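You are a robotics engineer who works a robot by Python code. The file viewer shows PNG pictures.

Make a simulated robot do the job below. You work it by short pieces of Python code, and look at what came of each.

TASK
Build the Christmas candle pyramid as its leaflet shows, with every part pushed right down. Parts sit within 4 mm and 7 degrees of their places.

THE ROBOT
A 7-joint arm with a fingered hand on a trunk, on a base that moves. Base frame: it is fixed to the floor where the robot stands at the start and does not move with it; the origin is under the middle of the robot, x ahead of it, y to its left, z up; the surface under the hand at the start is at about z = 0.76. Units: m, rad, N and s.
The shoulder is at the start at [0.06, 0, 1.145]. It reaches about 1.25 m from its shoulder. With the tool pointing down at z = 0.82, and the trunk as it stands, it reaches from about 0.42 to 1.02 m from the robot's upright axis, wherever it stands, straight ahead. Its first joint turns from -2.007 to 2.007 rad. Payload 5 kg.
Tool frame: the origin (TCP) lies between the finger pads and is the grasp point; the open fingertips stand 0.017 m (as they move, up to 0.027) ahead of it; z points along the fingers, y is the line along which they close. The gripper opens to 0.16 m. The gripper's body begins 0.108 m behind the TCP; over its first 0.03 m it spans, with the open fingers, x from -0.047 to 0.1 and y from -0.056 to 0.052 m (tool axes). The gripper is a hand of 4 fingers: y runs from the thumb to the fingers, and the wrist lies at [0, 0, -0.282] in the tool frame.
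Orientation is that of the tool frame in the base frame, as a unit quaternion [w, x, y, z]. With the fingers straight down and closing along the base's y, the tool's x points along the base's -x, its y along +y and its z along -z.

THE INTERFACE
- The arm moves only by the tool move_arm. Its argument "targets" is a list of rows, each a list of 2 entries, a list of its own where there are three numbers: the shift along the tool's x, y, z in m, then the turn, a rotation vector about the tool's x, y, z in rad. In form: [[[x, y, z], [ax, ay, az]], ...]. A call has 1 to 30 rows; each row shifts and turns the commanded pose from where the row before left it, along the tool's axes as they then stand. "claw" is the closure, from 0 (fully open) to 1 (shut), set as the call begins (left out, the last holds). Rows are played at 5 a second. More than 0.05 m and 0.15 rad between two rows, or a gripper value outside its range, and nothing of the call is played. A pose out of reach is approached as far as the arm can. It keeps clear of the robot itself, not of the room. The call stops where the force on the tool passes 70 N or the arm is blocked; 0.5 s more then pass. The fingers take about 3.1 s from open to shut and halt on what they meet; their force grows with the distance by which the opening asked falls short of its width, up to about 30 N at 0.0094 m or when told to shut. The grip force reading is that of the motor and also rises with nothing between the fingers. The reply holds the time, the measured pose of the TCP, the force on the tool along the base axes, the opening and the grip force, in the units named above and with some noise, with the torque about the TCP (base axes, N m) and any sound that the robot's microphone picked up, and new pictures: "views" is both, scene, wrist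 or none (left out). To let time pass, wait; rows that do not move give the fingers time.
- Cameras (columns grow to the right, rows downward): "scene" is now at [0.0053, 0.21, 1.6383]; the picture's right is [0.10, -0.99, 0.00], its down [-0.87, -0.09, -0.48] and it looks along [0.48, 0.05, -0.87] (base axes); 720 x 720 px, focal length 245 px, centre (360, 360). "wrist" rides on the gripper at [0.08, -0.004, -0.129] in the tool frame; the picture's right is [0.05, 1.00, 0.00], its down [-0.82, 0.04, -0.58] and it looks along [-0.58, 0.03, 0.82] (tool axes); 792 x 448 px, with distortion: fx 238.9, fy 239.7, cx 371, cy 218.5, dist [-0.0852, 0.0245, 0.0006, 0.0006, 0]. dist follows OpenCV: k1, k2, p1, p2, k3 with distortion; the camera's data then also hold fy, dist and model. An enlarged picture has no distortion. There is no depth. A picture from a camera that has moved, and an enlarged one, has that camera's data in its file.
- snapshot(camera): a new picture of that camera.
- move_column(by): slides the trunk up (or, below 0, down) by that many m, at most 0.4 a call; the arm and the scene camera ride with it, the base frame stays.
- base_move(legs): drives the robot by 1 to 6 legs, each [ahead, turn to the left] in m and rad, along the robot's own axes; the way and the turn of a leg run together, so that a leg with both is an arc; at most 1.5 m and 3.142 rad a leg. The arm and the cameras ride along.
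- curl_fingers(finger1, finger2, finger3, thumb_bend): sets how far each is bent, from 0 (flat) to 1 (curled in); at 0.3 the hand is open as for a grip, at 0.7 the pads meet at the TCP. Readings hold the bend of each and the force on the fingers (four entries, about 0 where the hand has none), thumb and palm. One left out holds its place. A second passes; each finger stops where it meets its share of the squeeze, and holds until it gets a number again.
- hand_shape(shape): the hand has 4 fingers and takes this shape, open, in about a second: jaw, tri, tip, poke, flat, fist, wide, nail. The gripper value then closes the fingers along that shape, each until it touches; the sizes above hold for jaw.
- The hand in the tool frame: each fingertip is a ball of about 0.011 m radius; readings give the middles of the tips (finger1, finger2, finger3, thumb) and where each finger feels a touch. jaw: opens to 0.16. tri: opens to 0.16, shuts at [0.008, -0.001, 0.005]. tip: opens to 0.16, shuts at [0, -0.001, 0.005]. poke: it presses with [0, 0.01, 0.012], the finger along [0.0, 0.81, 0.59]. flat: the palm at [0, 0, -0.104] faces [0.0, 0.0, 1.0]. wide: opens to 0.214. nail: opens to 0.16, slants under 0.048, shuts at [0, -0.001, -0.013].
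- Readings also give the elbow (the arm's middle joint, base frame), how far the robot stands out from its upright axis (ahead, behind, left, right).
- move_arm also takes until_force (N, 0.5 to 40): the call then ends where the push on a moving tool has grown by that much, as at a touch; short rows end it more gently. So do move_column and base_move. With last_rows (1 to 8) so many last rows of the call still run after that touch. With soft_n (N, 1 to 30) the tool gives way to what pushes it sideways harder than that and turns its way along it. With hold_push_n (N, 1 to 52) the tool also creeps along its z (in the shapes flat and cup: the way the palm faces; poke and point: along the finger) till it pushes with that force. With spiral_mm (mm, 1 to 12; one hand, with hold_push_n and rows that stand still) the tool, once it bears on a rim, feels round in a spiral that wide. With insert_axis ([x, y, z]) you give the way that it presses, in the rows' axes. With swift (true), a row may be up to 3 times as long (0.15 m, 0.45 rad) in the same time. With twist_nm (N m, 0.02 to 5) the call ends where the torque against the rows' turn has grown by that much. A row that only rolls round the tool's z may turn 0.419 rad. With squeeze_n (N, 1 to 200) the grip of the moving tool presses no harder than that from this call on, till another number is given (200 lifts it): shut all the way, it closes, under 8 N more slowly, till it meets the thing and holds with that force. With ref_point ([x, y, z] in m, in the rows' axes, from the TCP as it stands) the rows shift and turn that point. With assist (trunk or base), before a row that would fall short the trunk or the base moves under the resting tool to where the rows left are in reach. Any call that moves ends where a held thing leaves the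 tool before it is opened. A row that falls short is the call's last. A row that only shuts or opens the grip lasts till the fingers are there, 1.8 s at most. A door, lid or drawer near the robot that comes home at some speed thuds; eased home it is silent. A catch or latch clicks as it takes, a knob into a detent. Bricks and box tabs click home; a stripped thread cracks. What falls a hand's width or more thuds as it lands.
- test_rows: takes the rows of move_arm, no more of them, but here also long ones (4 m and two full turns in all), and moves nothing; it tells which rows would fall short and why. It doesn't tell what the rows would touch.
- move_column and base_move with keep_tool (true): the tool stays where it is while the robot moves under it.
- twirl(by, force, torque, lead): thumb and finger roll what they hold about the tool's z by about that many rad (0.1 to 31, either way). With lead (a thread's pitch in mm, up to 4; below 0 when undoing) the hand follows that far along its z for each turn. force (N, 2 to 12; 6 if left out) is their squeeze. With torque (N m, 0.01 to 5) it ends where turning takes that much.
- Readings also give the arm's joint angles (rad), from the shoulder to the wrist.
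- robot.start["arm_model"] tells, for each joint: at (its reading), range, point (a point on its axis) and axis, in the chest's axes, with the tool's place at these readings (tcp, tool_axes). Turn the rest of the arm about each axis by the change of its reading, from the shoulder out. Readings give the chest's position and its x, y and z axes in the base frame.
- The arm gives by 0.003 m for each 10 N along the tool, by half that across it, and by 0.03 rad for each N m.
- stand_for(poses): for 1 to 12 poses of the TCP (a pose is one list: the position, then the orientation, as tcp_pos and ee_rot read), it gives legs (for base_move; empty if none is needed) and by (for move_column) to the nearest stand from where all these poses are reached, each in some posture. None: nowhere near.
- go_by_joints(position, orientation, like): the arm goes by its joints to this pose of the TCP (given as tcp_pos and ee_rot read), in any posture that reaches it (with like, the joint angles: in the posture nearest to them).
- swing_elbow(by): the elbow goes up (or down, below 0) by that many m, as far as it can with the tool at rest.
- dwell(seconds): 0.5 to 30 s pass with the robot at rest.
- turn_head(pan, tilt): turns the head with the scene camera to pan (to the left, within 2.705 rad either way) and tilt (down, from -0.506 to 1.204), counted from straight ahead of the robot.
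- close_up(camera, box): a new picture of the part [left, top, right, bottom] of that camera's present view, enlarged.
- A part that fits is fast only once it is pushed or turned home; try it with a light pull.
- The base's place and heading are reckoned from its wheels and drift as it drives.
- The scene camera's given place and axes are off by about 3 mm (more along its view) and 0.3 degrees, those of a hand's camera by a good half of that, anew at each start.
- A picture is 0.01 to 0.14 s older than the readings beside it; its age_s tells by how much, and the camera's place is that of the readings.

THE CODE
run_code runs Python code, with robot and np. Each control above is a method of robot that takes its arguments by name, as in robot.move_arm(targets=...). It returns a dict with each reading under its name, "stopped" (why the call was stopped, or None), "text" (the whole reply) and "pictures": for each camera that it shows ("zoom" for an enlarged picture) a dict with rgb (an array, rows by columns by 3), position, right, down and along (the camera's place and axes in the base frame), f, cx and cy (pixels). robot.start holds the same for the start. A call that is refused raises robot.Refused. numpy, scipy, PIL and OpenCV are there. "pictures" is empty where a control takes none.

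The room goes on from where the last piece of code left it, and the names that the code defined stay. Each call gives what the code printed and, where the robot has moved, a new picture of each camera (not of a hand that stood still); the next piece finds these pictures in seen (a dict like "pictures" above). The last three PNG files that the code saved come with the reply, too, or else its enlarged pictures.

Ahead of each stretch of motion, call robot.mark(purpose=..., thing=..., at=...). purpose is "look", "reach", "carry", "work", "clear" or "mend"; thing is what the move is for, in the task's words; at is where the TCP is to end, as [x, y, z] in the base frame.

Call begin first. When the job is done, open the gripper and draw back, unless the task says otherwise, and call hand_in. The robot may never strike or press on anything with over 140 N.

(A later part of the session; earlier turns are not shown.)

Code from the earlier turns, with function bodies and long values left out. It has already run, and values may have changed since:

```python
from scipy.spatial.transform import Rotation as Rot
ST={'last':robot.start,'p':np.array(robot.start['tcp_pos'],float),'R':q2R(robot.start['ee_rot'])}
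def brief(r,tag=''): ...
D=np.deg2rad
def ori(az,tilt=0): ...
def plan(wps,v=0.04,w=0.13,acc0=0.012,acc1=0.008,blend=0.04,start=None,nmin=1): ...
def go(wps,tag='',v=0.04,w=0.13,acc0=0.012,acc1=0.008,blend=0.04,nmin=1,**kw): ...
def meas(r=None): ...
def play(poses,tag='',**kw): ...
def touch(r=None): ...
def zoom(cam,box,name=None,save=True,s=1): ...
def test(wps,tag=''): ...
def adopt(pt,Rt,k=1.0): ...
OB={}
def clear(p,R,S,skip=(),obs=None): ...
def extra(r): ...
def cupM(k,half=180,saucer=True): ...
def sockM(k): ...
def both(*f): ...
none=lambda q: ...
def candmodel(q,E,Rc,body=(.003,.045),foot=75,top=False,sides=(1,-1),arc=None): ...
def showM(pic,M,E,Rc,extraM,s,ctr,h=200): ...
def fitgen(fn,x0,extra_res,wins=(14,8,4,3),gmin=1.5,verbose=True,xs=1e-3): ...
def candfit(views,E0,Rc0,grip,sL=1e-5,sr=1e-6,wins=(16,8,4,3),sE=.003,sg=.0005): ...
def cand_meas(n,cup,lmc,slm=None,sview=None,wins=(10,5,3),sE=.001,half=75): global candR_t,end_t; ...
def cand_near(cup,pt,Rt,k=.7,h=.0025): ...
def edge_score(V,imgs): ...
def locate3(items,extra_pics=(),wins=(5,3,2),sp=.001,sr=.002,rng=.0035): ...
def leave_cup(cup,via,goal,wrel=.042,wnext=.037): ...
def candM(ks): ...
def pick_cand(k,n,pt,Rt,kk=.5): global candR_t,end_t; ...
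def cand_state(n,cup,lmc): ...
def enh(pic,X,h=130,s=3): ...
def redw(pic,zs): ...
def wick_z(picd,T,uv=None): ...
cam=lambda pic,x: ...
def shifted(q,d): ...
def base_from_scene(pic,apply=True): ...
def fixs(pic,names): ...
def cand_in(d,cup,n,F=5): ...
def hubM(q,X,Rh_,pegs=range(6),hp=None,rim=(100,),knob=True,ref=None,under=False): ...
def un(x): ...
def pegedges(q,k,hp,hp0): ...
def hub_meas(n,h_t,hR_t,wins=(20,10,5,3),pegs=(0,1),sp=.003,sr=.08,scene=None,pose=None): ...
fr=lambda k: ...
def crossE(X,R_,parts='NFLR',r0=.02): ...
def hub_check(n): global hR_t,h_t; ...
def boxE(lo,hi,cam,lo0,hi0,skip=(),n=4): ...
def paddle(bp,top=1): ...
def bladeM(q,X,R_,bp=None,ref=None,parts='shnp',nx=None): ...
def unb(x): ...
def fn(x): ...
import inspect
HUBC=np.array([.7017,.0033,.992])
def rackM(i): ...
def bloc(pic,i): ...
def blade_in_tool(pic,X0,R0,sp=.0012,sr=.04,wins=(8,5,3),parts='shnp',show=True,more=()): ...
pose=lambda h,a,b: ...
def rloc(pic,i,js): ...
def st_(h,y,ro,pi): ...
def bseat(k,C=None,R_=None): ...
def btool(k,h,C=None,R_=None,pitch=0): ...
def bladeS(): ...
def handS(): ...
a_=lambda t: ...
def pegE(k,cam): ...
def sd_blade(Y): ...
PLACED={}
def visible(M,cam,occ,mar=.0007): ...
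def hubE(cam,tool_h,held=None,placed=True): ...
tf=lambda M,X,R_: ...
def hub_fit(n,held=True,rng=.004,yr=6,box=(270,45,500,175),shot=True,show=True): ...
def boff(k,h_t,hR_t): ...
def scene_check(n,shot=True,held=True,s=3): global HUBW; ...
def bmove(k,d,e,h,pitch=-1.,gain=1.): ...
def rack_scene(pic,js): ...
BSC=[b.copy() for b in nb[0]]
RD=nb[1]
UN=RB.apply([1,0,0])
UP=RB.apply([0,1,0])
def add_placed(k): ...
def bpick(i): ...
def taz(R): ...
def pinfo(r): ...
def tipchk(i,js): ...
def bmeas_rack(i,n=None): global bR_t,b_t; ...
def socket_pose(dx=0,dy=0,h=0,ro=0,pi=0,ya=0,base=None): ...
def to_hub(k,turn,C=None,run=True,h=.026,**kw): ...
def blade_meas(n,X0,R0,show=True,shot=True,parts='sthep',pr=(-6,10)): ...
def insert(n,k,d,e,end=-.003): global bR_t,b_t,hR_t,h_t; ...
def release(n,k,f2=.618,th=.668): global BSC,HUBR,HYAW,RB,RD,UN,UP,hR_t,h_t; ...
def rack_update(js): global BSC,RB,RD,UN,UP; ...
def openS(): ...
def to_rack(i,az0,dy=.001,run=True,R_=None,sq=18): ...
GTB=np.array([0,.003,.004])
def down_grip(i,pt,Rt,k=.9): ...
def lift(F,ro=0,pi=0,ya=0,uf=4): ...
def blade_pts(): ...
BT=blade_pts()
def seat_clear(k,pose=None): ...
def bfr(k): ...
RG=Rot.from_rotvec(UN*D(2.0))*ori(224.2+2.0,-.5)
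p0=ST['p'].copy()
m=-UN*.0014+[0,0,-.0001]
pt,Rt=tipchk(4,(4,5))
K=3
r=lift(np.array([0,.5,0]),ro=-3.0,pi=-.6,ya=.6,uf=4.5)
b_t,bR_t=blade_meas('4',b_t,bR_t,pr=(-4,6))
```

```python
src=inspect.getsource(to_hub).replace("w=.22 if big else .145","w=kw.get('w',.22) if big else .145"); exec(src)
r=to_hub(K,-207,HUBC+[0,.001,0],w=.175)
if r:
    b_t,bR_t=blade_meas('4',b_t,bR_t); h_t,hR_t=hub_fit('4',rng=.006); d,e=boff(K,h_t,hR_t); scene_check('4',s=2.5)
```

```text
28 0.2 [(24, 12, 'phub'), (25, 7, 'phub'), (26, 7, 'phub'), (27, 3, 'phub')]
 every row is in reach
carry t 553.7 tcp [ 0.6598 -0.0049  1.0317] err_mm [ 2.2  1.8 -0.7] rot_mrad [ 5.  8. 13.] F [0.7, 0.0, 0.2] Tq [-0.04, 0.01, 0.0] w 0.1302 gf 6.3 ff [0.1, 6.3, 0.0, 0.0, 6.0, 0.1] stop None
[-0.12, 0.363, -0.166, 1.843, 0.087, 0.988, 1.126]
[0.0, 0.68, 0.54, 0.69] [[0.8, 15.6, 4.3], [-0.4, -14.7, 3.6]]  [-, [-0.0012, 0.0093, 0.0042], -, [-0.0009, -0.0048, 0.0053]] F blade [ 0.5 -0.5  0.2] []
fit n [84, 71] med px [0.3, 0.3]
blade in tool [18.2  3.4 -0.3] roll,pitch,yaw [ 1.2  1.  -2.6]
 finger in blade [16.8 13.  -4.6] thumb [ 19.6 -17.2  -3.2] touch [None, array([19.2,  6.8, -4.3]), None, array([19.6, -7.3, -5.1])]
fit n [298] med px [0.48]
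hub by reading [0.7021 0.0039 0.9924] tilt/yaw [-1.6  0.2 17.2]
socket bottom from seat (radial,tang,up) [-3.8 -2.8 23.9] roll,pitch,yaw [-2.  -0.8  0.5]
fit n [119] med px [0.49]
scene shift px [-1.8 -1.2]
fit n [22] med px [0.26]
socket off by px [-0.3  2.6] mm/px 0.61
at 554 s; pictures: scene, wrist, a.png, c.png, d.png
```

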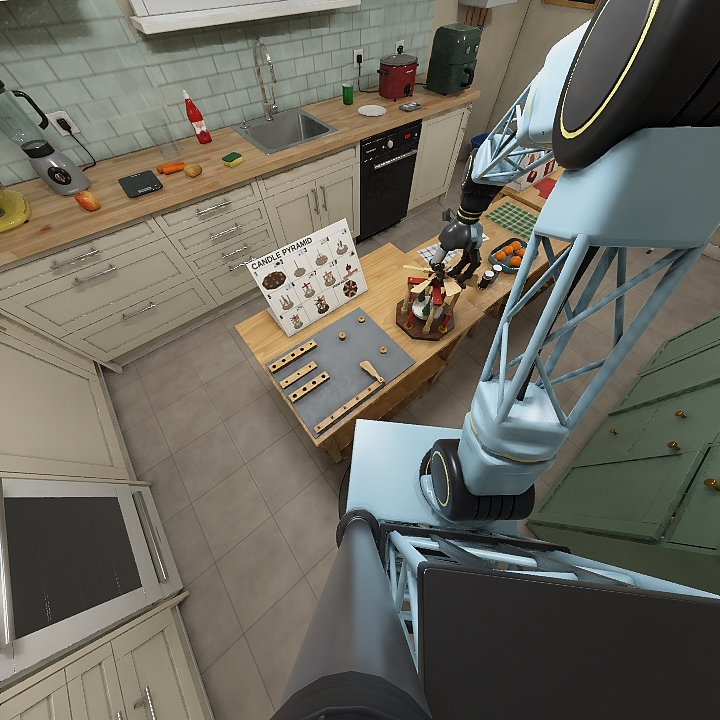

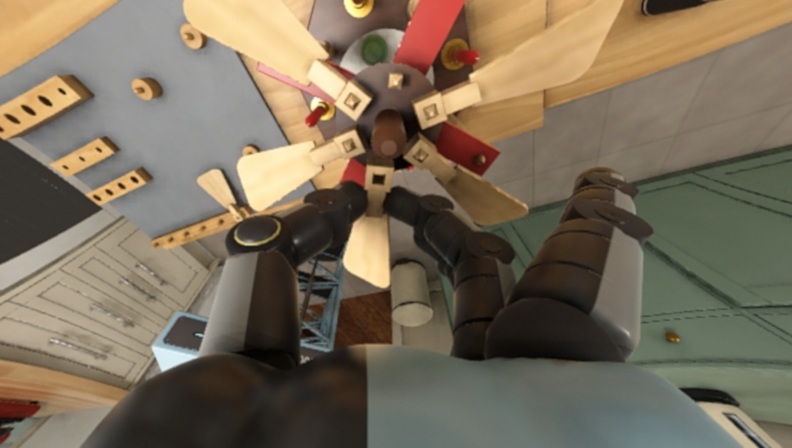

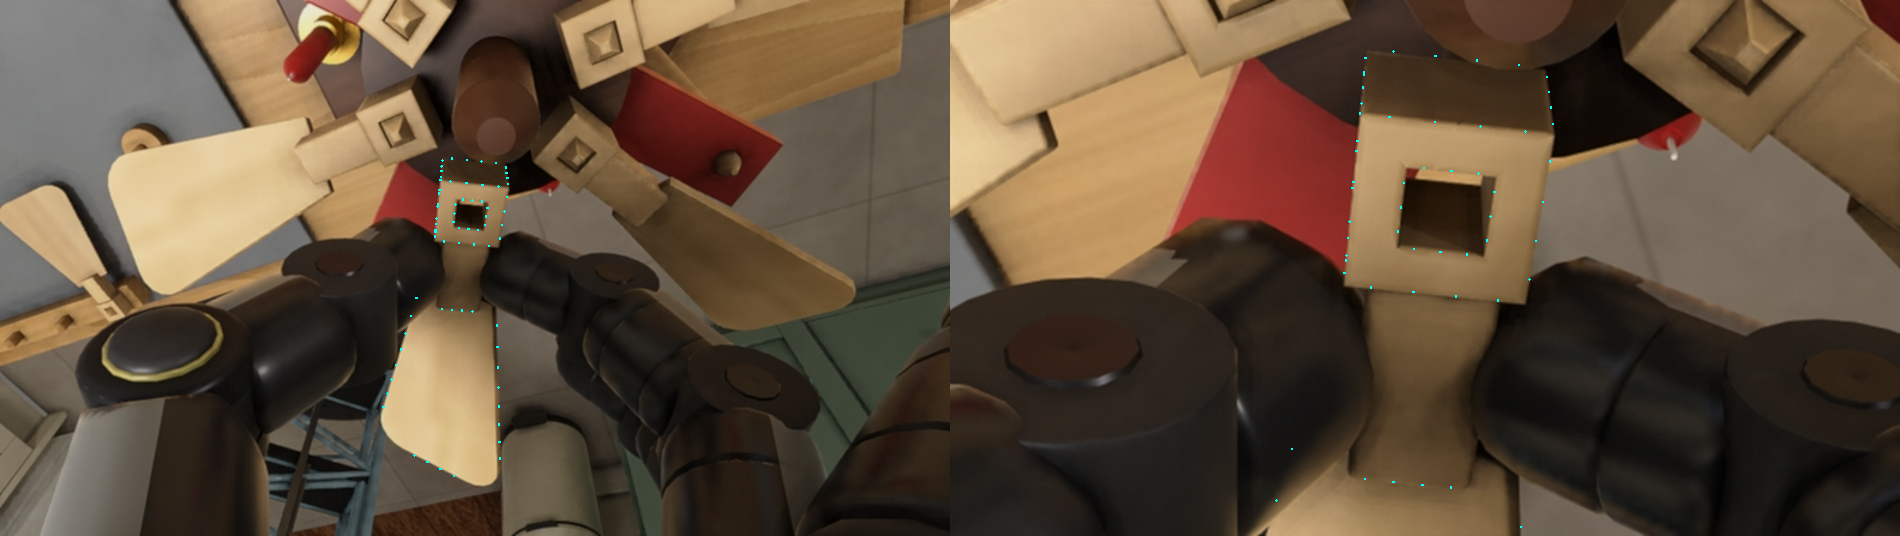

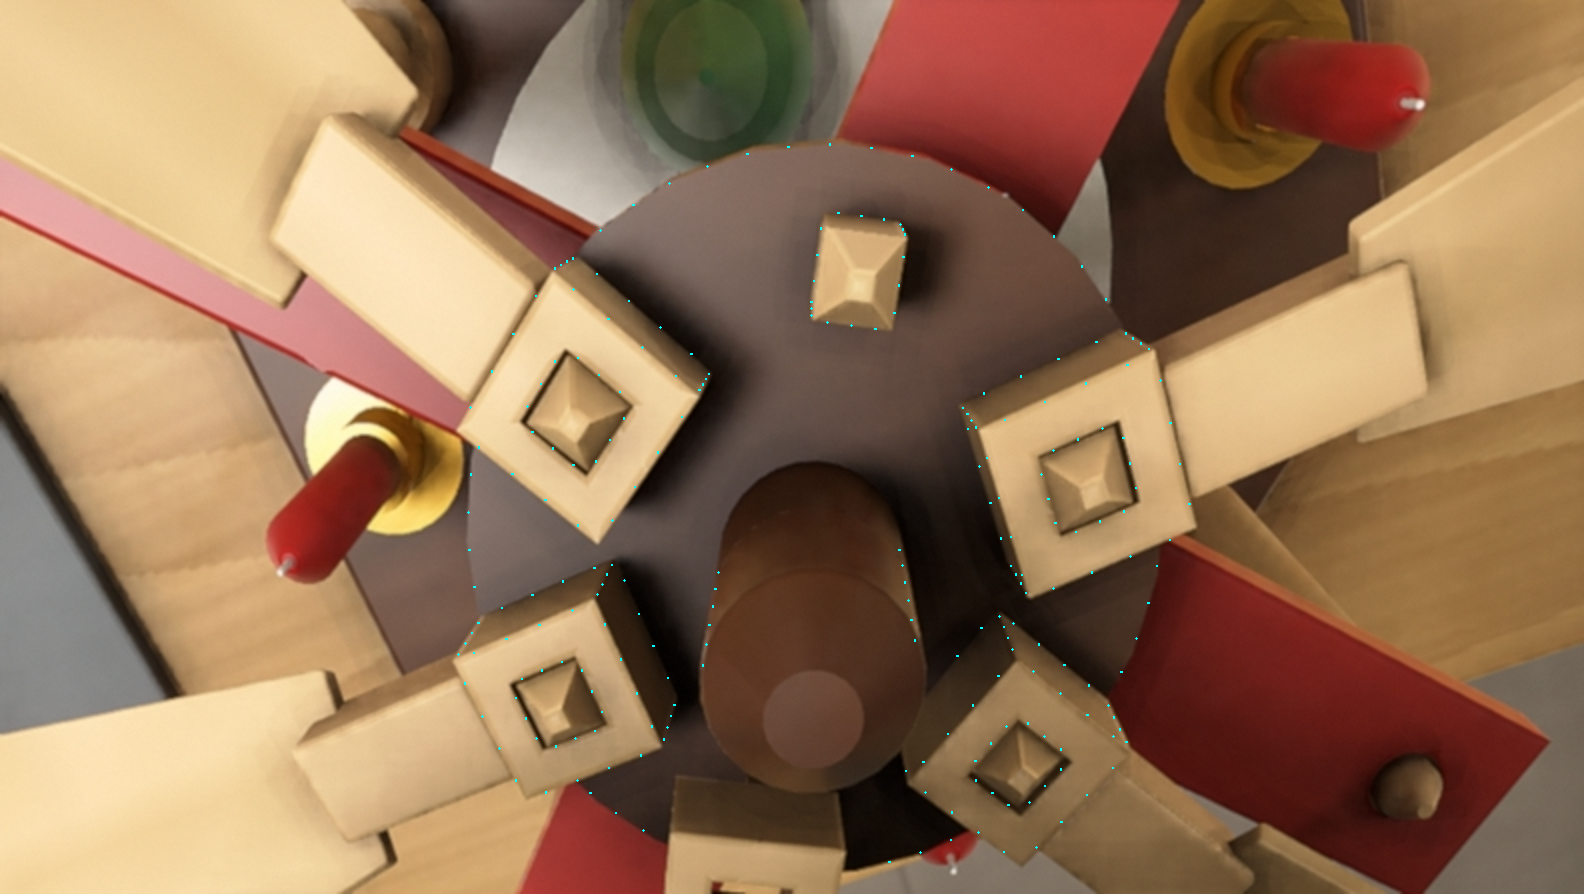

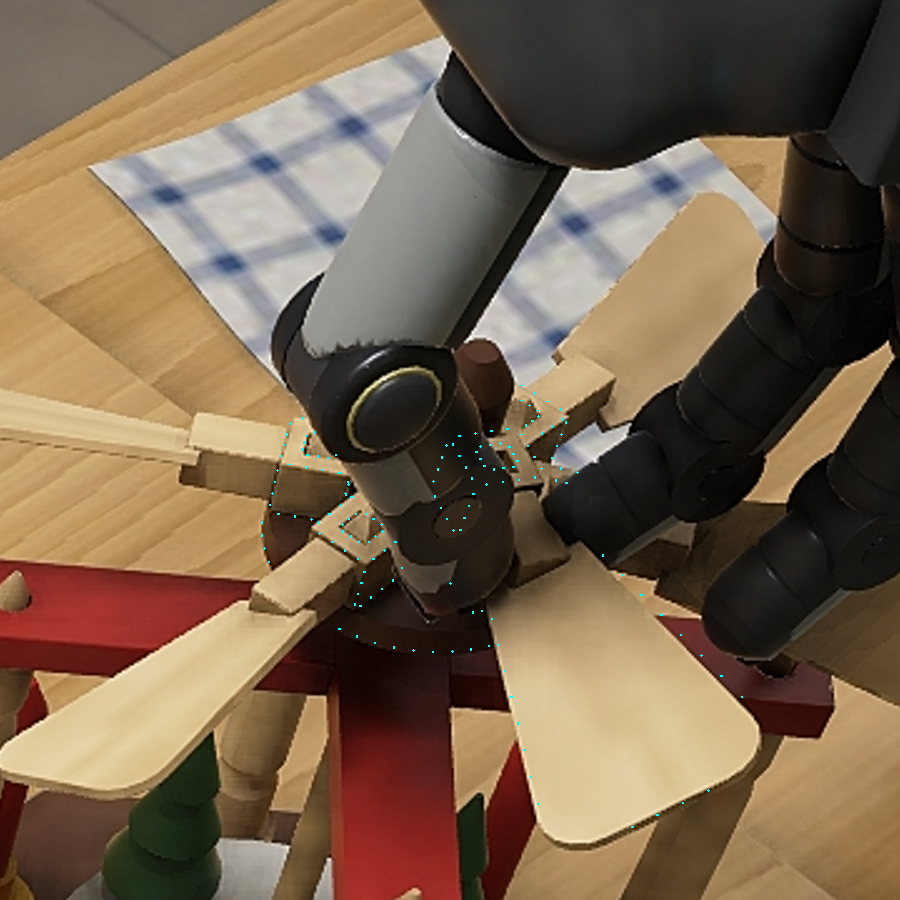

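```python
r=go(bmove(K,d,e,.0222),'near',nmin=3)
b_t,bR_t=blade_meas('4',b_t,bR_t,pr=(-2,4),show=False); h_t,hR_t=hub_fit('4',rng=.006); d,e=boff(K,h_t,hR_t)
```

```text
near t 554.7 tcp [ 0.6567 -0.0088  1.0297] err_mm [ 2.1  1.1 -1. ] rot_mrad [9. 7. 8.] F [0.4, -0.3, 0.6] Tq [0.01, -0.04, -0.02] w 0.1302 gf 6.6 ff [0.0, 6.3, 0.0, 0.0, 6.1, 0.0] stop None
fit n [86, 70] med px [0.17, 0.31]
blade in tool [18.1  3.4 -0.2] roll,pitch,yaw [ 1.2  1.  -2.6]
 finger in blade [16.7 13.  -4.4] thumb [ 19.5 -17.2  -3.1] touch [None, array([18.7,  6.8, -3.4]), None, array([20.6, -7. , -4.5])]
fit n [303] med px [0.5]
hub by reading [0.702  0.0043 0.9924] tilt/yaw [-1.5  0.3 17.2]
socket bottom from seat (radial,tang,up) [ 0.6  1.2 21.7] roll,pitch,yaw [-0.1 -0.8 -0.2]
at 555 s; pictures: scene, wrist, c.png
```

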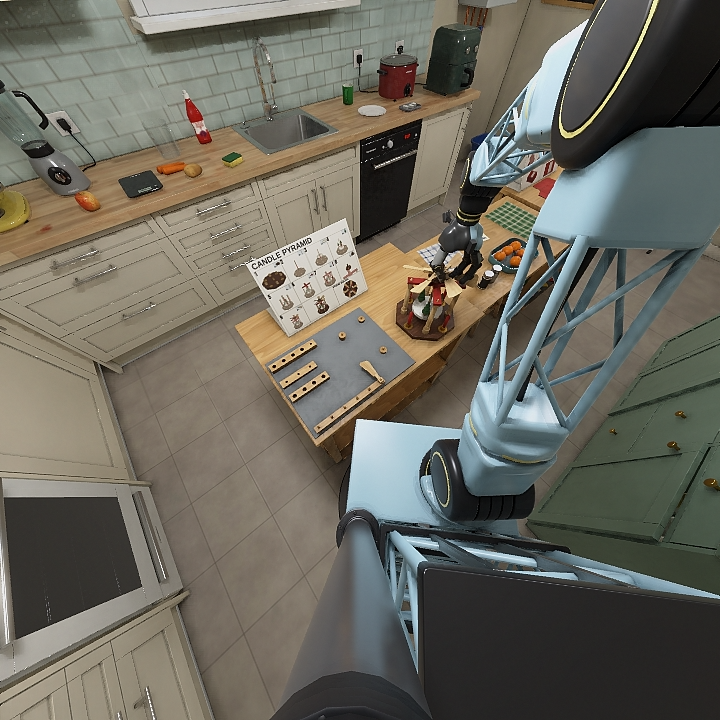

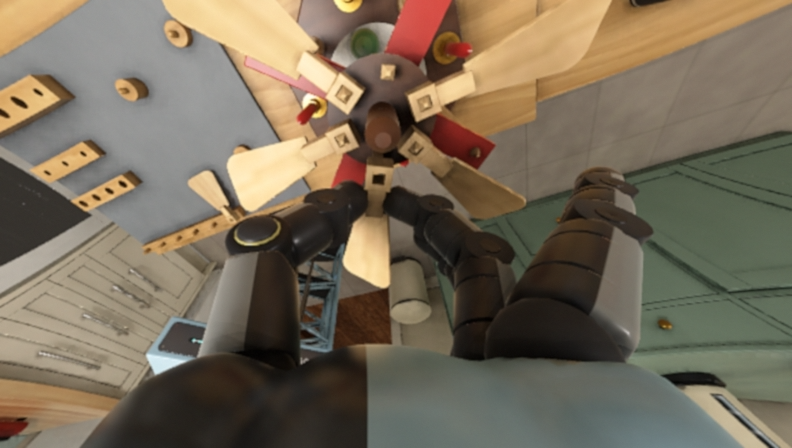

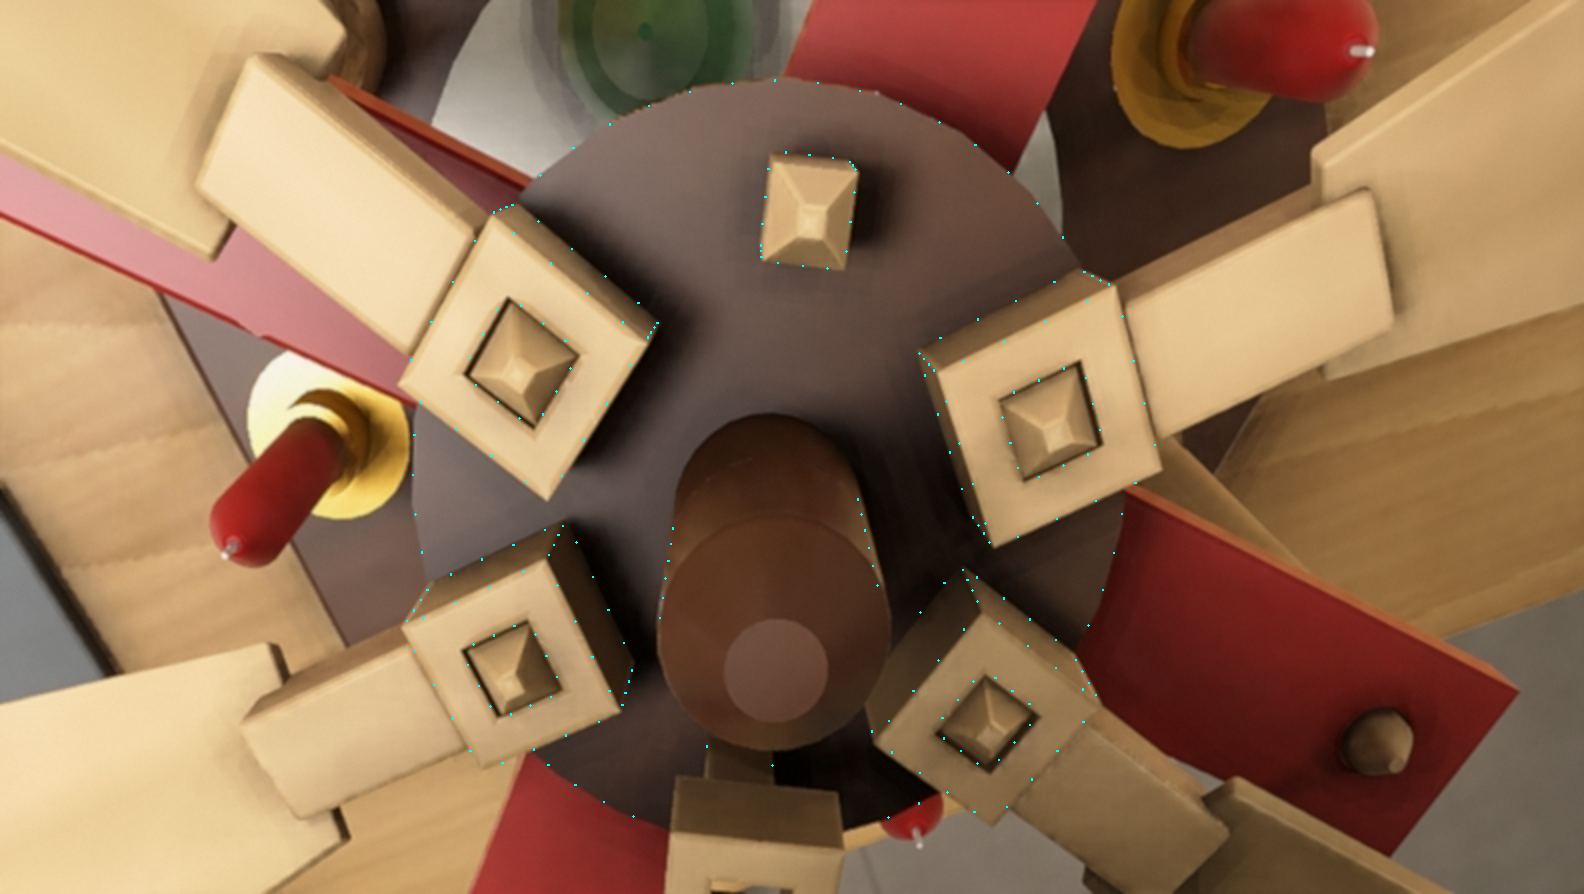

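```python
def insert(n,k,d,e,end=-.0035,spin=0):
    global b_t,bR_t,h_t,hR_t
    hs=list(np.arange(d[2]-.0015,.0025,-.0026))+list(np.arange(.001,end-1e-6,-.0015)); ps=bmove(k,d,e,hs)
    C=ST['p']+ST['R'].apply(h_t); out=[]
    for h,(p,R) in zip(hs,ps): S=a_(spin*np.clip((.015-h)/.010,0,1)); out.append((C+S.apply(p-C),S*R))
    r=play(out,'onto peg',until_force=3); print(extra(r),touch())
    b_t,bR_t=blade_meas(n,b_t,bR_t,pr=(-4,6)); h_t,hR_t=hub_fit(n,rng=.006); d,e=boff(k,h_t,hR_t); scene_check(n,s=2.5); return d,e
d,e=insert('4',K,d,e,spin=-3)
```

```text
onto peg t 557.7 tcp [ 0.6579 -0.0052  1.0049] err_mm [ 3.4  1.9 -0.7] rot_mrad [3. 5. 8.] F [-0.9, -0.4, 1.2] Tq [-0.02, -0.04, 0.01] w 0.1297 gf 7.3 ff [0.0, 7.1, 0.0, 0.1, 6.9, 0.1] stop stopped in row 11: the force on the tool changed by as much as was asked; the commanded pose now lies on the row's line, as far along as the tool got
[]  [-, [-0.0014, 0.0091, 0.0044], -, [-0.0012, -0.0049, 0.0052]]
fit n [80, 62] med px [0.19, 0.31]
blade in tool [17.9  3.2 -2.7] roll,pitch,yaw [ 1.   5.8 -2.1]
 finger in blade [17.2 13.  -5.5] thumb [ 18.8 -16.5  -4.8] touch [None, array([19.6,  6.6, -5.3]), None, array([20.1, -7.4, -5.8])]
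fit n [281] med px [0.5]
hub by reading [0.7031 0.0038 0.9917] tilt/yaw [-1.  -1.2 13.2]
socket bottom from seat (radial,tang,up) [-1.2 -0.1  1.8] roll,pitch,yaw [0.3 2.1 1.5]
fit n [106] med px [0.26]
scene shift px [-3.  -2.6]
fit n [23] med px [0.27]
socket off by px [-0.7  2.2] mm/px 0.62
at 558 s; pictures: scene, wrist, a.png, c.png, d.png
```

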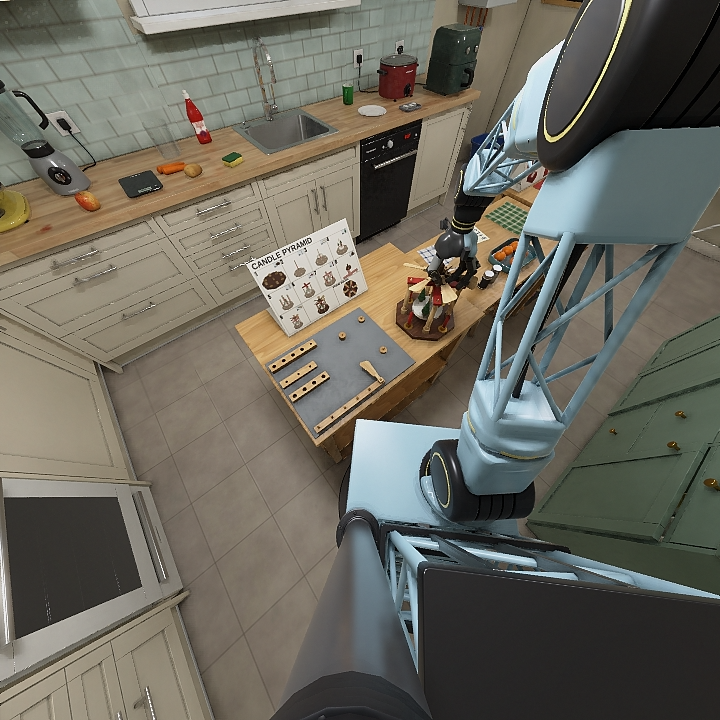

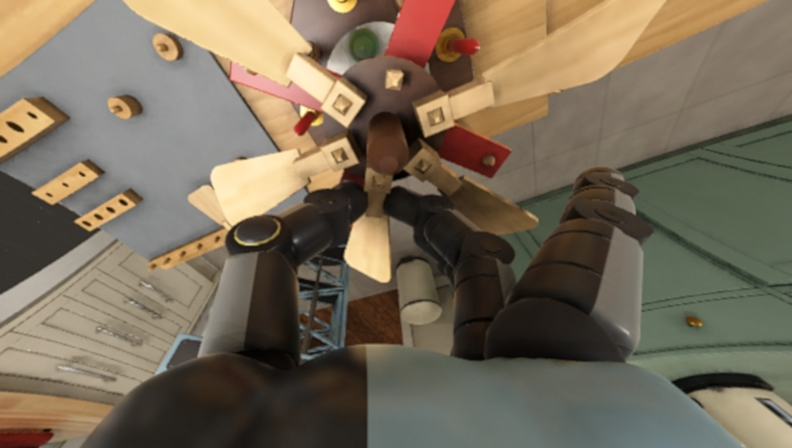

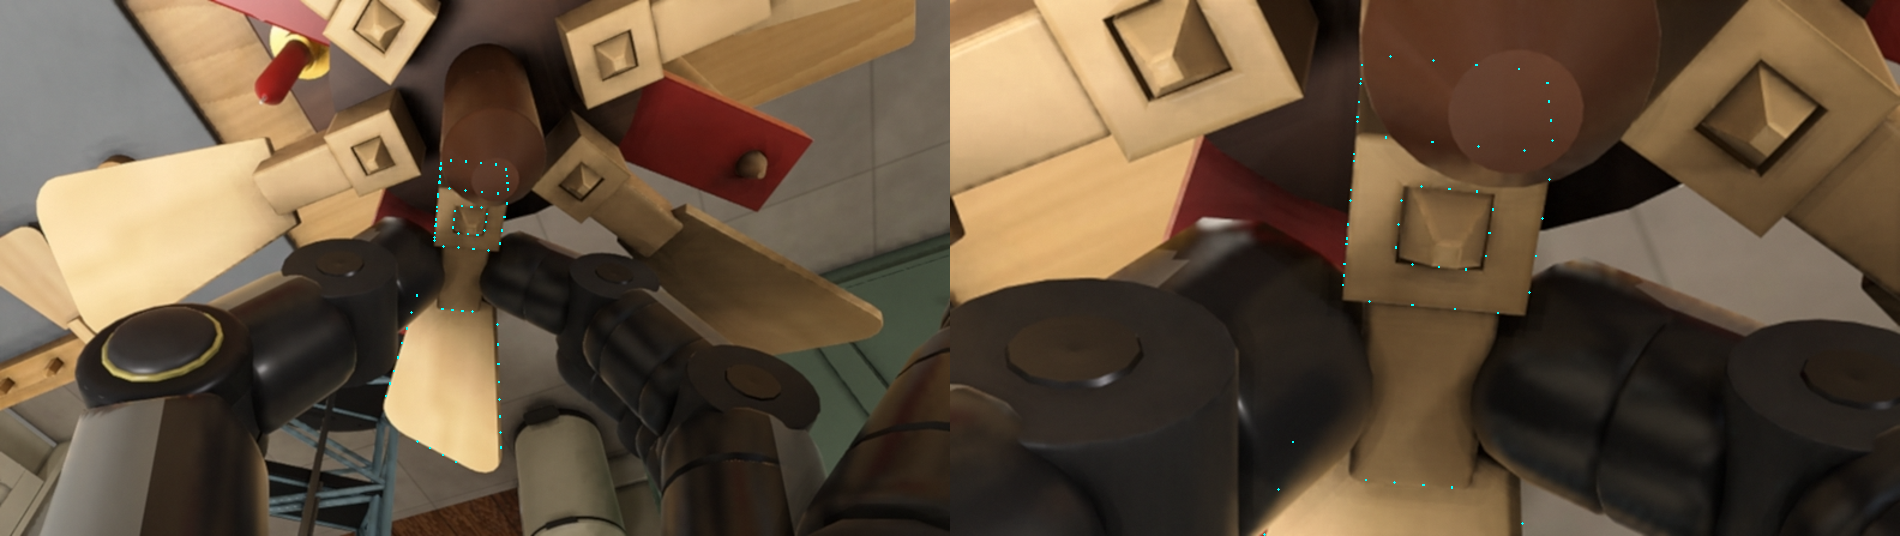

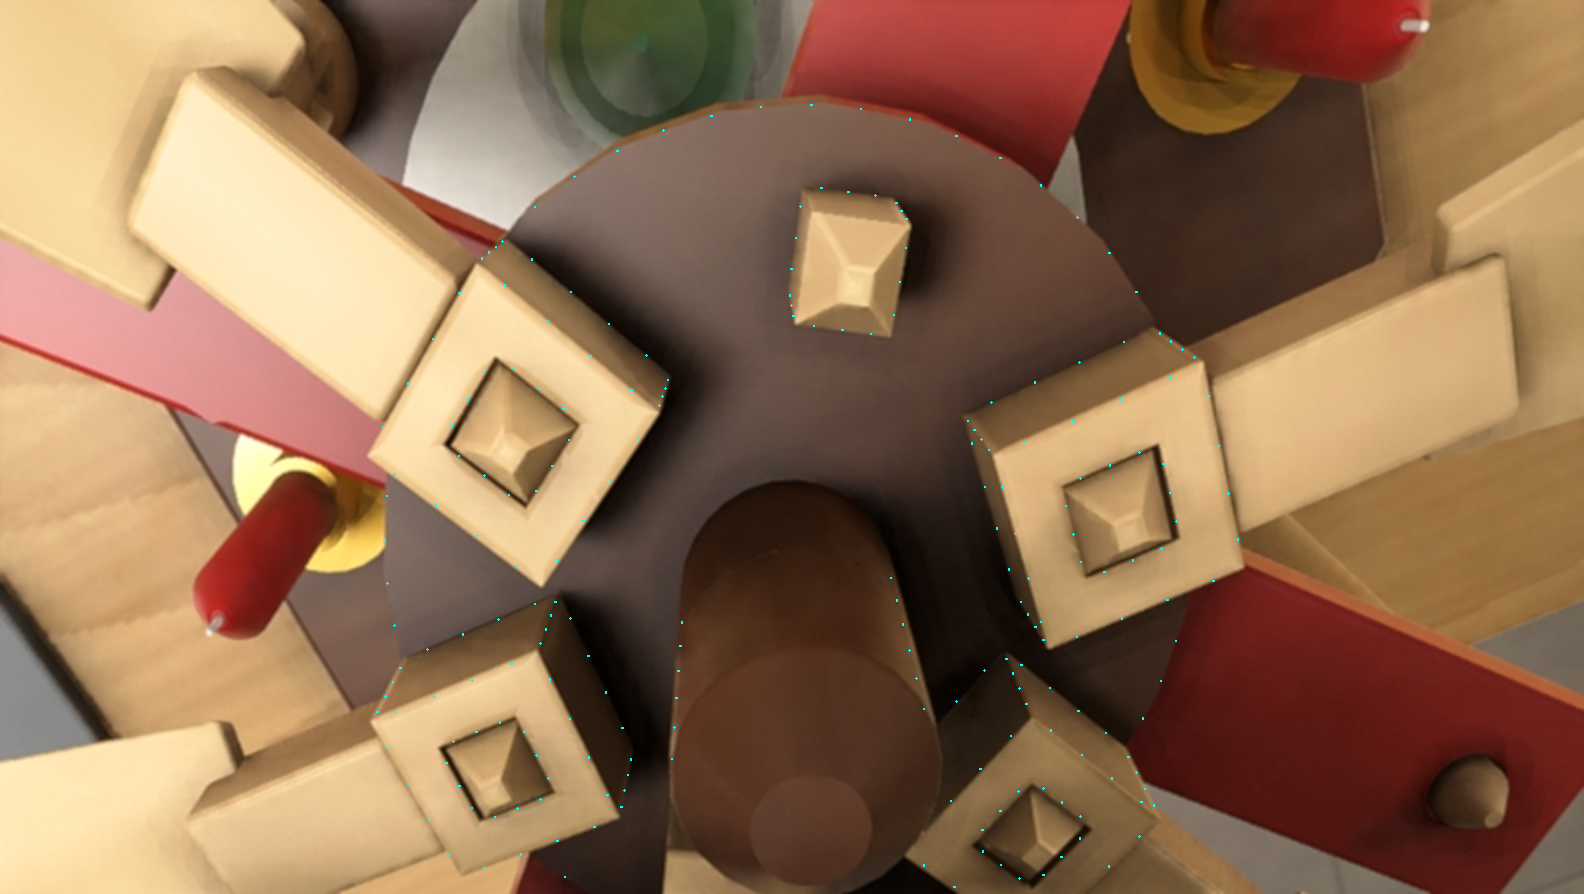

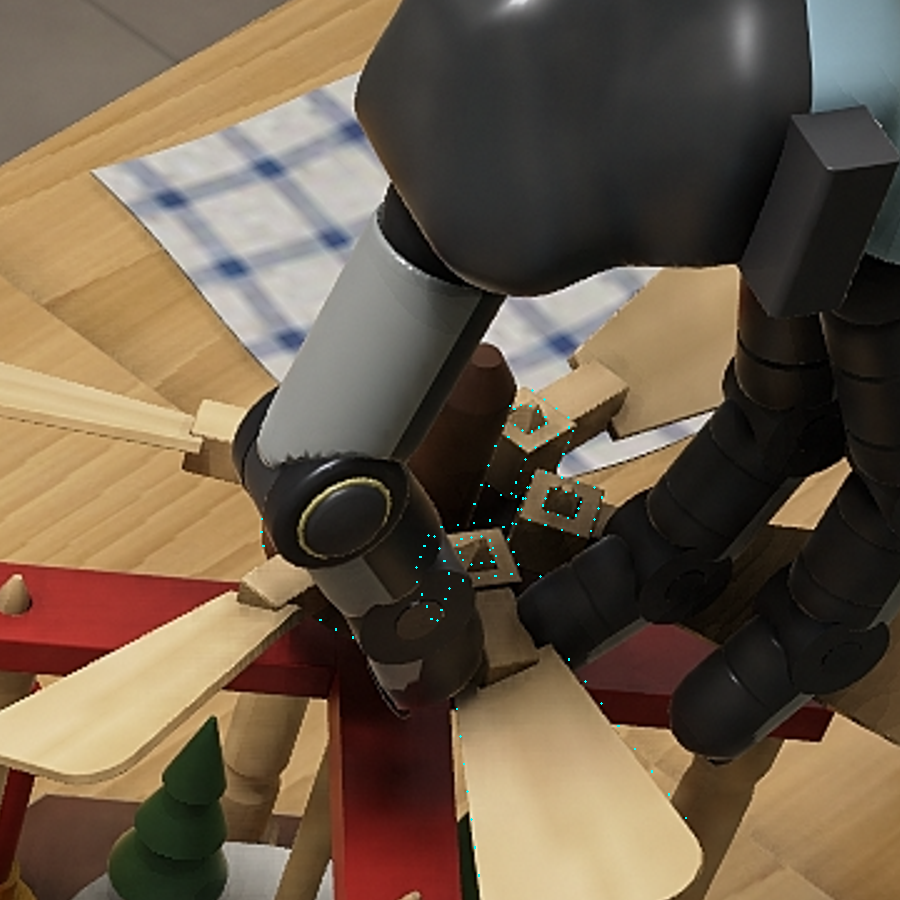

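```python
r=release('4',3,f2=.626,th=.672); rack_update((5,))
GB=np.array([.0182,0,-.0032]); RG=Rot.from_rotvec(UN*D(1.6))*ori(224.2+2.2,0)
def rack_only(i): return lambda q:bladeM(q,BSC[i],RD,parts='shnp')
res=to_rack(5,taz(ST['R']),dy=-.0003,run=False)
```

```text
release t 558.8 tcp [ 0.6575 -0.0054  1.0054] err_mm [ 3.   1.7 -0.2] rot_mrad [ 3.  7. 10.] F [-0.2, 0.9, -0.1] Tq [-0.02, -0.01, -0.02] w 0.1346 gf 0.0 ff [0.0, 0.0, 0.0, 0.1, 0.0, 0.0] stop None
[0.0, 0.62, 0.54, 0.66] [[0.9, 27.1, 6.1], [0.3, -18.8, 3.7]] None F blade [-0.2  0.1  0.4] []
fit n [277] med px [0.48]
hub by reading [0.7014 0.0019 0.9918] tilt/yaw [-0.3 -1.7 12.8]
fit n [48] med px [0.04]
rack shift mm [-0.1 -0.2] yaw 0.18
25 [(0, -4, 'pb3'), (1, 7, 'pb3'), (10, 8, 'pb2'), (11, -5, 'pb2'), (22, 6, 'blade5'), (23, 0, 'blade5'), (24, -2, 'blade5')]
 every row is in reach
at 559 s; pictures: scene, wrist, c.png, b.png
```

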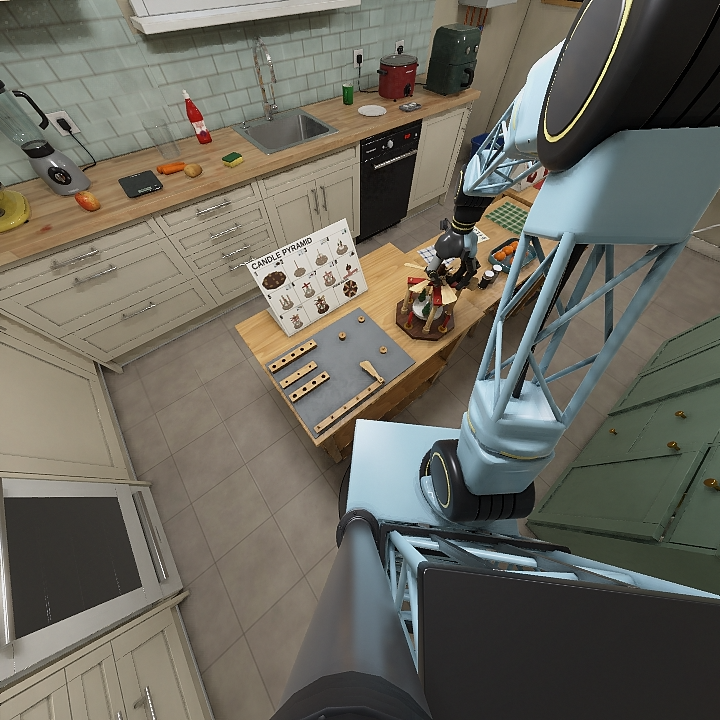

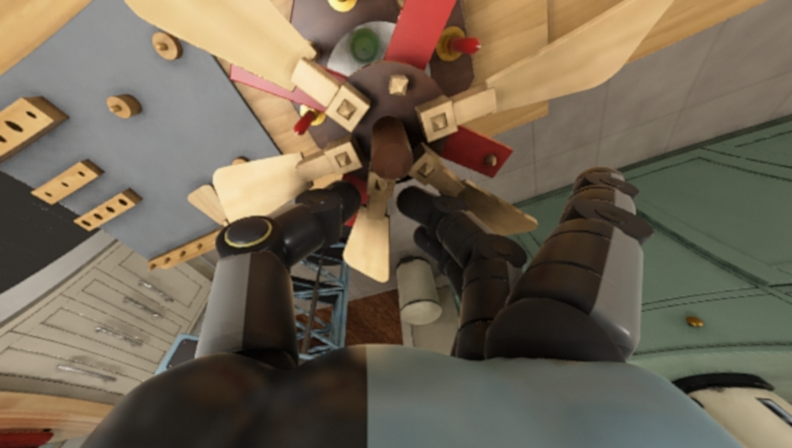

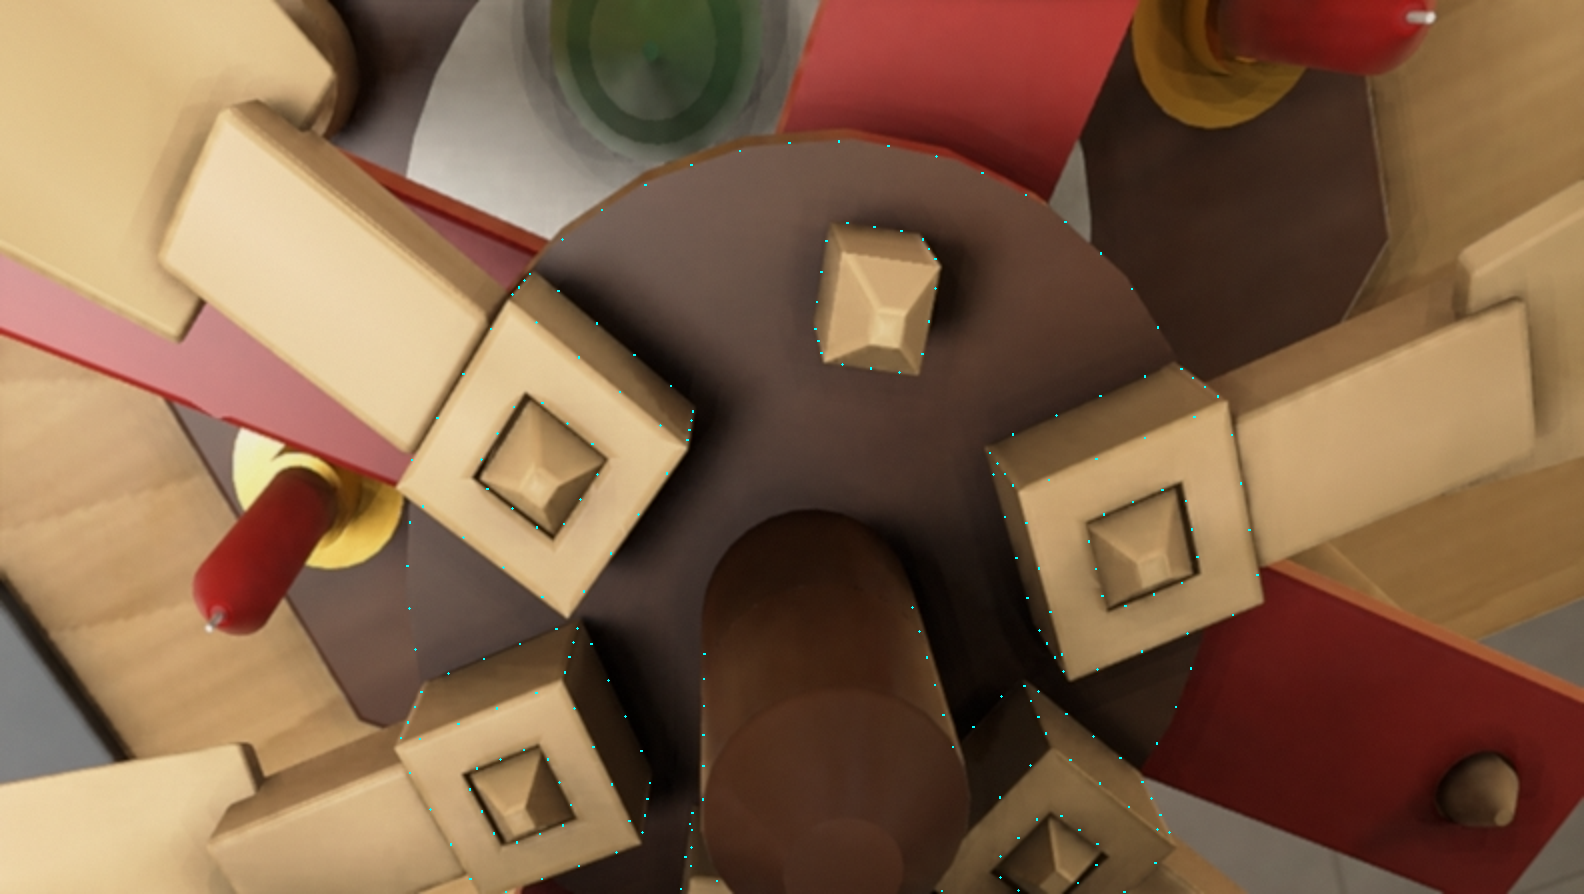

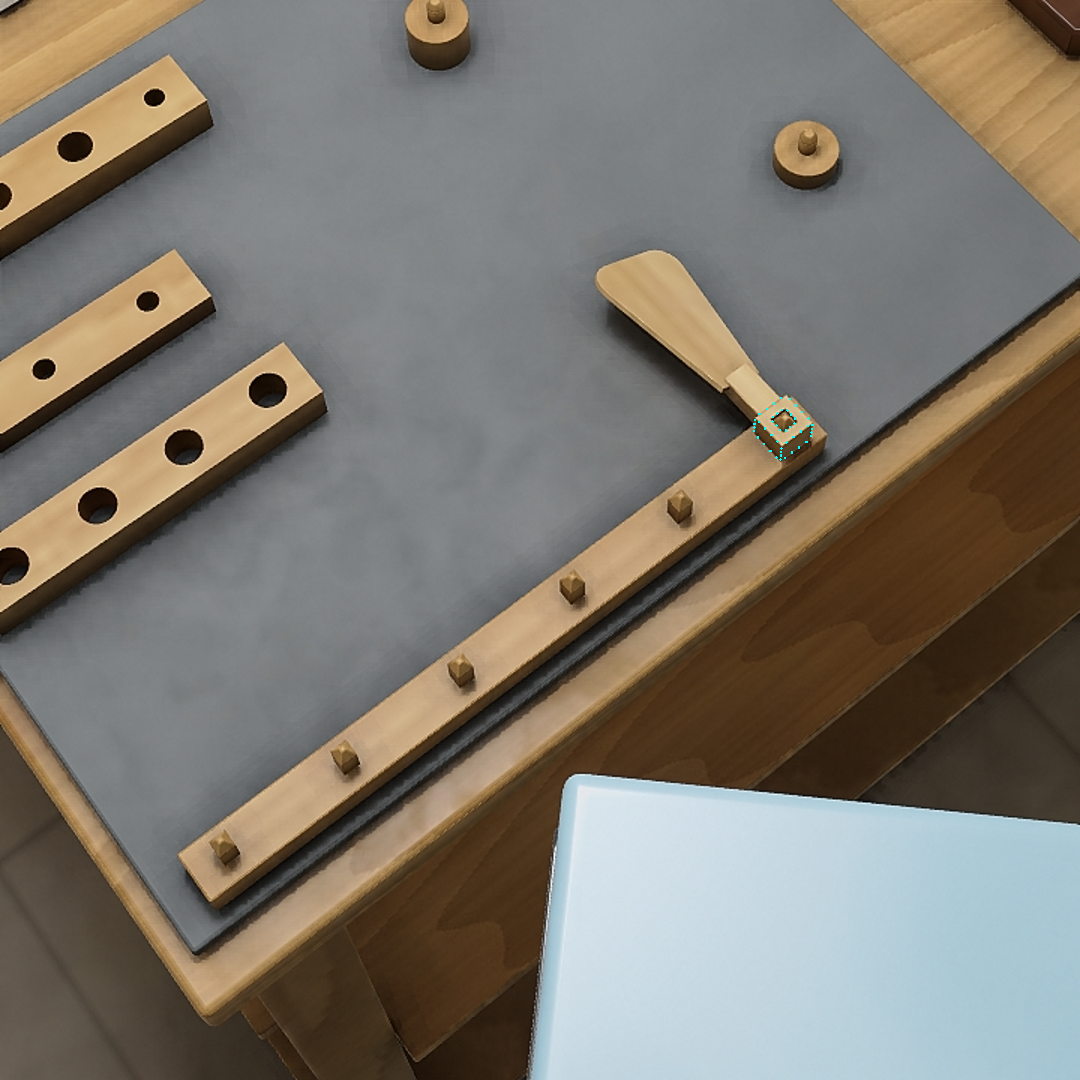

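```python
import inspect
print(ST['p'],taz(ST['R']),list(OB.keys()))
i=5;R_=RG;g=BSC[i]+RD.apply(GB)-R_.apply(GTB); p0=ST['p']; R0=ST['R']; ty=R0.apply([0,1,0]); ty[2]=0; az0=taz(R0); turn=227-az0
print(g,UN,UP,turn)
az=lambda f:ori(az0+turn*f,0)
def wp5(z1=1.082,z2=1.04,f1=.28,f2=.62,a1=.36,a2=.72,dy=-.0003):
    m1=p0*(1-f1)+g*f1; m2=p0*(1-f2)+g*f2+UN*.02; m3=g+UN*.012
    return [(p0+ty*dy+[0,0,.035],R0),([*(p0[:2]*.95+g[:2]*.05),1.075],az(.05)),([*m1[:2],z1],az(a1)),([*m2[:2],z2],az(a2)),([*m3[:2],.86],R_),(g+[0,0,.03],R_),(g+[0,0,.007],R_)]
S=openS()
for kw in (dict(),dict(z2=1.02),dict(z2=1.0,f2=.7),dict(z2=1.05,f2=.6)):
    wps=wp5(**kw)
    ps=plan(wps,v=.045,w=.22,acc0=.01,acc1=.006,blend=.025)
    print(kw,len(ps),[(k,round(d*1000),n) for k,(d,n) in enumerate(clear(p,R,S) for p,R in ps) if d<.02])
```

```text
[ 0.6545 -0.0071  1.0056] 16.645993459432006 ['mat', 'racks', 'blade5', 'leaflet', 'base', 'shaft', 'disc', 'ptree2', 'ptree1', 'ptree0', 'pcolsF', 'pcolsR', 'pcolsL', 'pcolsN', 'pcross', 'pcandcFL', 'pcandcNL', 'shakers', 'pcandcFR', 'pcandcNR', 'hubstand', 'phub', 'pb5', 'pb2', 'pb4', 'pb1', 'pb3']
[0.3887 0.1816 0.7988] [ 0.7155  0.6986 -0.    ] [-0.6986  0.7155 -0.    ] 210.35400654056798
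{} 25 [(0, -4, 'pb3'), (1, 8, 'pb4'), (21, 14, 'blade5'), (22, 7, 'blade5'), (23, 0, 'blade5'), (24, -2, 'blade5')]
{'z2': 1.02} 25 [(0, -4, 'pb3'), (1, 8, 'pb3'), (21, 14, 'blade5'), (22, 6, 'blade5'), (23, 0, 'blade5'), (24, -2, 'blade5')]
{'z2': 1.0, 'f2': 0.7} 25 [(0, -4, 'pb3'), (1, 8, 'pb3'), (11, 18, 'pb2'), (21, 14, 'blade5'), (22, 6, 'blade5'), (23, 0, 'blade5'), (24, -2, 'blade5')]
{'z2': 1.05, 'f2': 0.6} 25 [(0, -4, 'pb3'), (1, 8, 'pb4'), (21, 14, 'blade5'), (22, 7, 'blade5'), (23, 0, 'blade5'), (24, -2, 'blade5')]
at 559 s; pictures: none, as the robot has not moved
```

```python
wps=wp5(z2=1.02)
ps=plan(wps,v=.045,w=.22,acc0=.01,acc1=.006,blend=.025)
for k,(p,R) in enumerate(ps): print(k,np.round(p,4),round(taz(R),1),[round(x*1000) if not isinstance(x,str) else x for x in clear(p,R,S)])
print(meas()[0],ST['p'])
for h in np.arange(0,.05,.004):
    p=p0+ty*(-.0003)*min(1,h/.035)+[0,0,h]; X=p+R0.apply(S[:,:3]); o={}
    for j in PLACED:
        Xb,Rb=bseat(j); Rb=Rb*Rot.from_euler('y',D(2.5)); dd=BT.query(Rb.inv().apply(X-Xb))[0]-S[:,3]; 
        if dd.min()<.02:o[j]=round(dd.min()*1000,1)
    print(round(h,3),o)
```

```text
0 [ 0.6545 -0.0071  1.0119] 16.6 [-4, 'pb3']
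1 [ 0.6541 -0.0067  1.0277] 16.6 [8, 'pb3']
2 [ 0.6499 -0.0037  1.0518] 20.1 [30, 'pb2']
3 [0.6352 0.0066 1.073 ] 29.4 [43, 'phub']
4 [0.6271 0.0123 1.0762] 41.5 [44, 'phub']
5 [0.6161 0.0201 1.0779] 53.9 [49, 'phub']
6 [0.6045 0.0284 1.0792] 66.3 [47, 'phub']
7 [0.5928 0.0369 1.08  ] 78.7 [54, 'phub']
8 [0.5805 0.0468 1.0781] 91.1 [51, 'pb2']
9 [0.5689 0.0574 1.0725] 103.5 [45, 'pb2']
10 [0.5565 0.07   1.0627] 115.9 [35, 'pb2']
11 [0.544  0.0828 1.0526] 128.3 [25, 'pb2']
12 [0.5316 0.0956 1.0425] 140.7 [30, 'pb2']
13 [0.5191 0.1083 1.0323] 153.1 [52, 'pb2']
14 [0.5059 0.1208 1.0197] 165.5 [79, 'pb2']
15 [0.4862 0.1349 0.9933] 177.8 [100, 'pb2']
16 [0.4635 0.149  0.9593] -169.8 [101, 'pb2']
17 [0.4412 0.1628 0.9257] -157.5 [103, 'blade5']
18 [0.4213 0.1751 0.896 ] -146.7 [73, 'blade5']
19 [0.406  0.1844 0.8727] -137.5 [50, 'blade5']
20 [0.3968 0.1872 0.8551] -133.6 [31, 'blade5']
21 [0.3909 0.1838 0.835 ] -133.6 [14, 'blade5']
22 [0.3891 0.182  0.8196] -133.6 [6, 'blade5']
23 [0.3888 0.1817 0.8099] -133.6 [0, 'blade5']
24 [0.3887 0.1816 0.8058] -133.6 [-2, 'blade5']
[ 0.6575 -0.0054  1.0054] [ 0.6545 -0.0071  1.0056]
0.0 {2: np.float64(9.5), 4: np.float64(6.6), 3: np.float64(0.9)}
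0.004 {2: np.float64(11.2), 4: np.float64(8.3), 3: np.float64(2.9)}
0.008 {2: np.float64(12.7), 4: np.float64(8.5), 3: np.float64(3.9)}
0.012 {2: np.float64(14.0), 4: np.float64(10.1), 3: np.float64(5.7)}
0.016 {2: np.float64(13.8), 4: np.float64(12.0), 3: np.float64(8.2)}
0.02 {2: np.float64(14.6), 4: np.float64(12.9), 3: np.float64(11.0)}
0.024 {2: np.float64(16.3), 4: np.float64(14.7), 3: np.float64(14.2)}
0.028 {2: np.float64(18.2), 4: np.float64(17.2), 3: np.float64(17.6)}
0.032 {}
0.036 {}
0.04 {}
0.044 {}
0.048 {}
at 559 s; pictures: none, as the robot has not moved
```

```python
if test(wps+[(g,R_)]):
    robot.mark(purpose='reach',thing='blade',at=g.round(4).tolist())
    r=play(ps,'to b5',squeeze_n=18,swift=True); print(r['joint angles'],r['bend'])
    zoom('wrist',[200,80,560,284],'wb5',save=False); res=bloc('wb5',5); print(res)
```

```text
every row is in reach
to b5 t 564.3 tcp [0.391  0.1835 0.8086] err_mm [2.3 1.9 2.8] rot_mrad [6. 7. 5.] F [0.4, -0.1, 0.3] Tq [0.01, 0.04, 0.01] w 0.1345 gf 0.1 ff [0.1, 0.0, 0.0, 0.0, 0.0, 0.1] stop None
[-0.251, 0.442, 0.25, 2.513, -0.337, 0.223, -1.576] [0.0, 0.62, 0.54, 0.66]
fit n [82] med px [0.29]
true [0.3916 0.1829 0.8082] -reading [ 0.6 -0.6 -0.4] -cmd [2.9 1.3 2.3] [5. 4. 6.]
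grip in blade [20.7 -1.1  6.3] want [18.2  0.  -3.2]
(array([0.3916, 0.1829, 0.8082]), Rotation.from_matrix(array([[-0.6856, -0.7276, -0.024 ],
                            [-0.728 ,  0.6851,  0.0247],
                            [-0.0015,  0.0344, -0.9994]])))
at 564 s; pictures: scene, wrist, a.png
```

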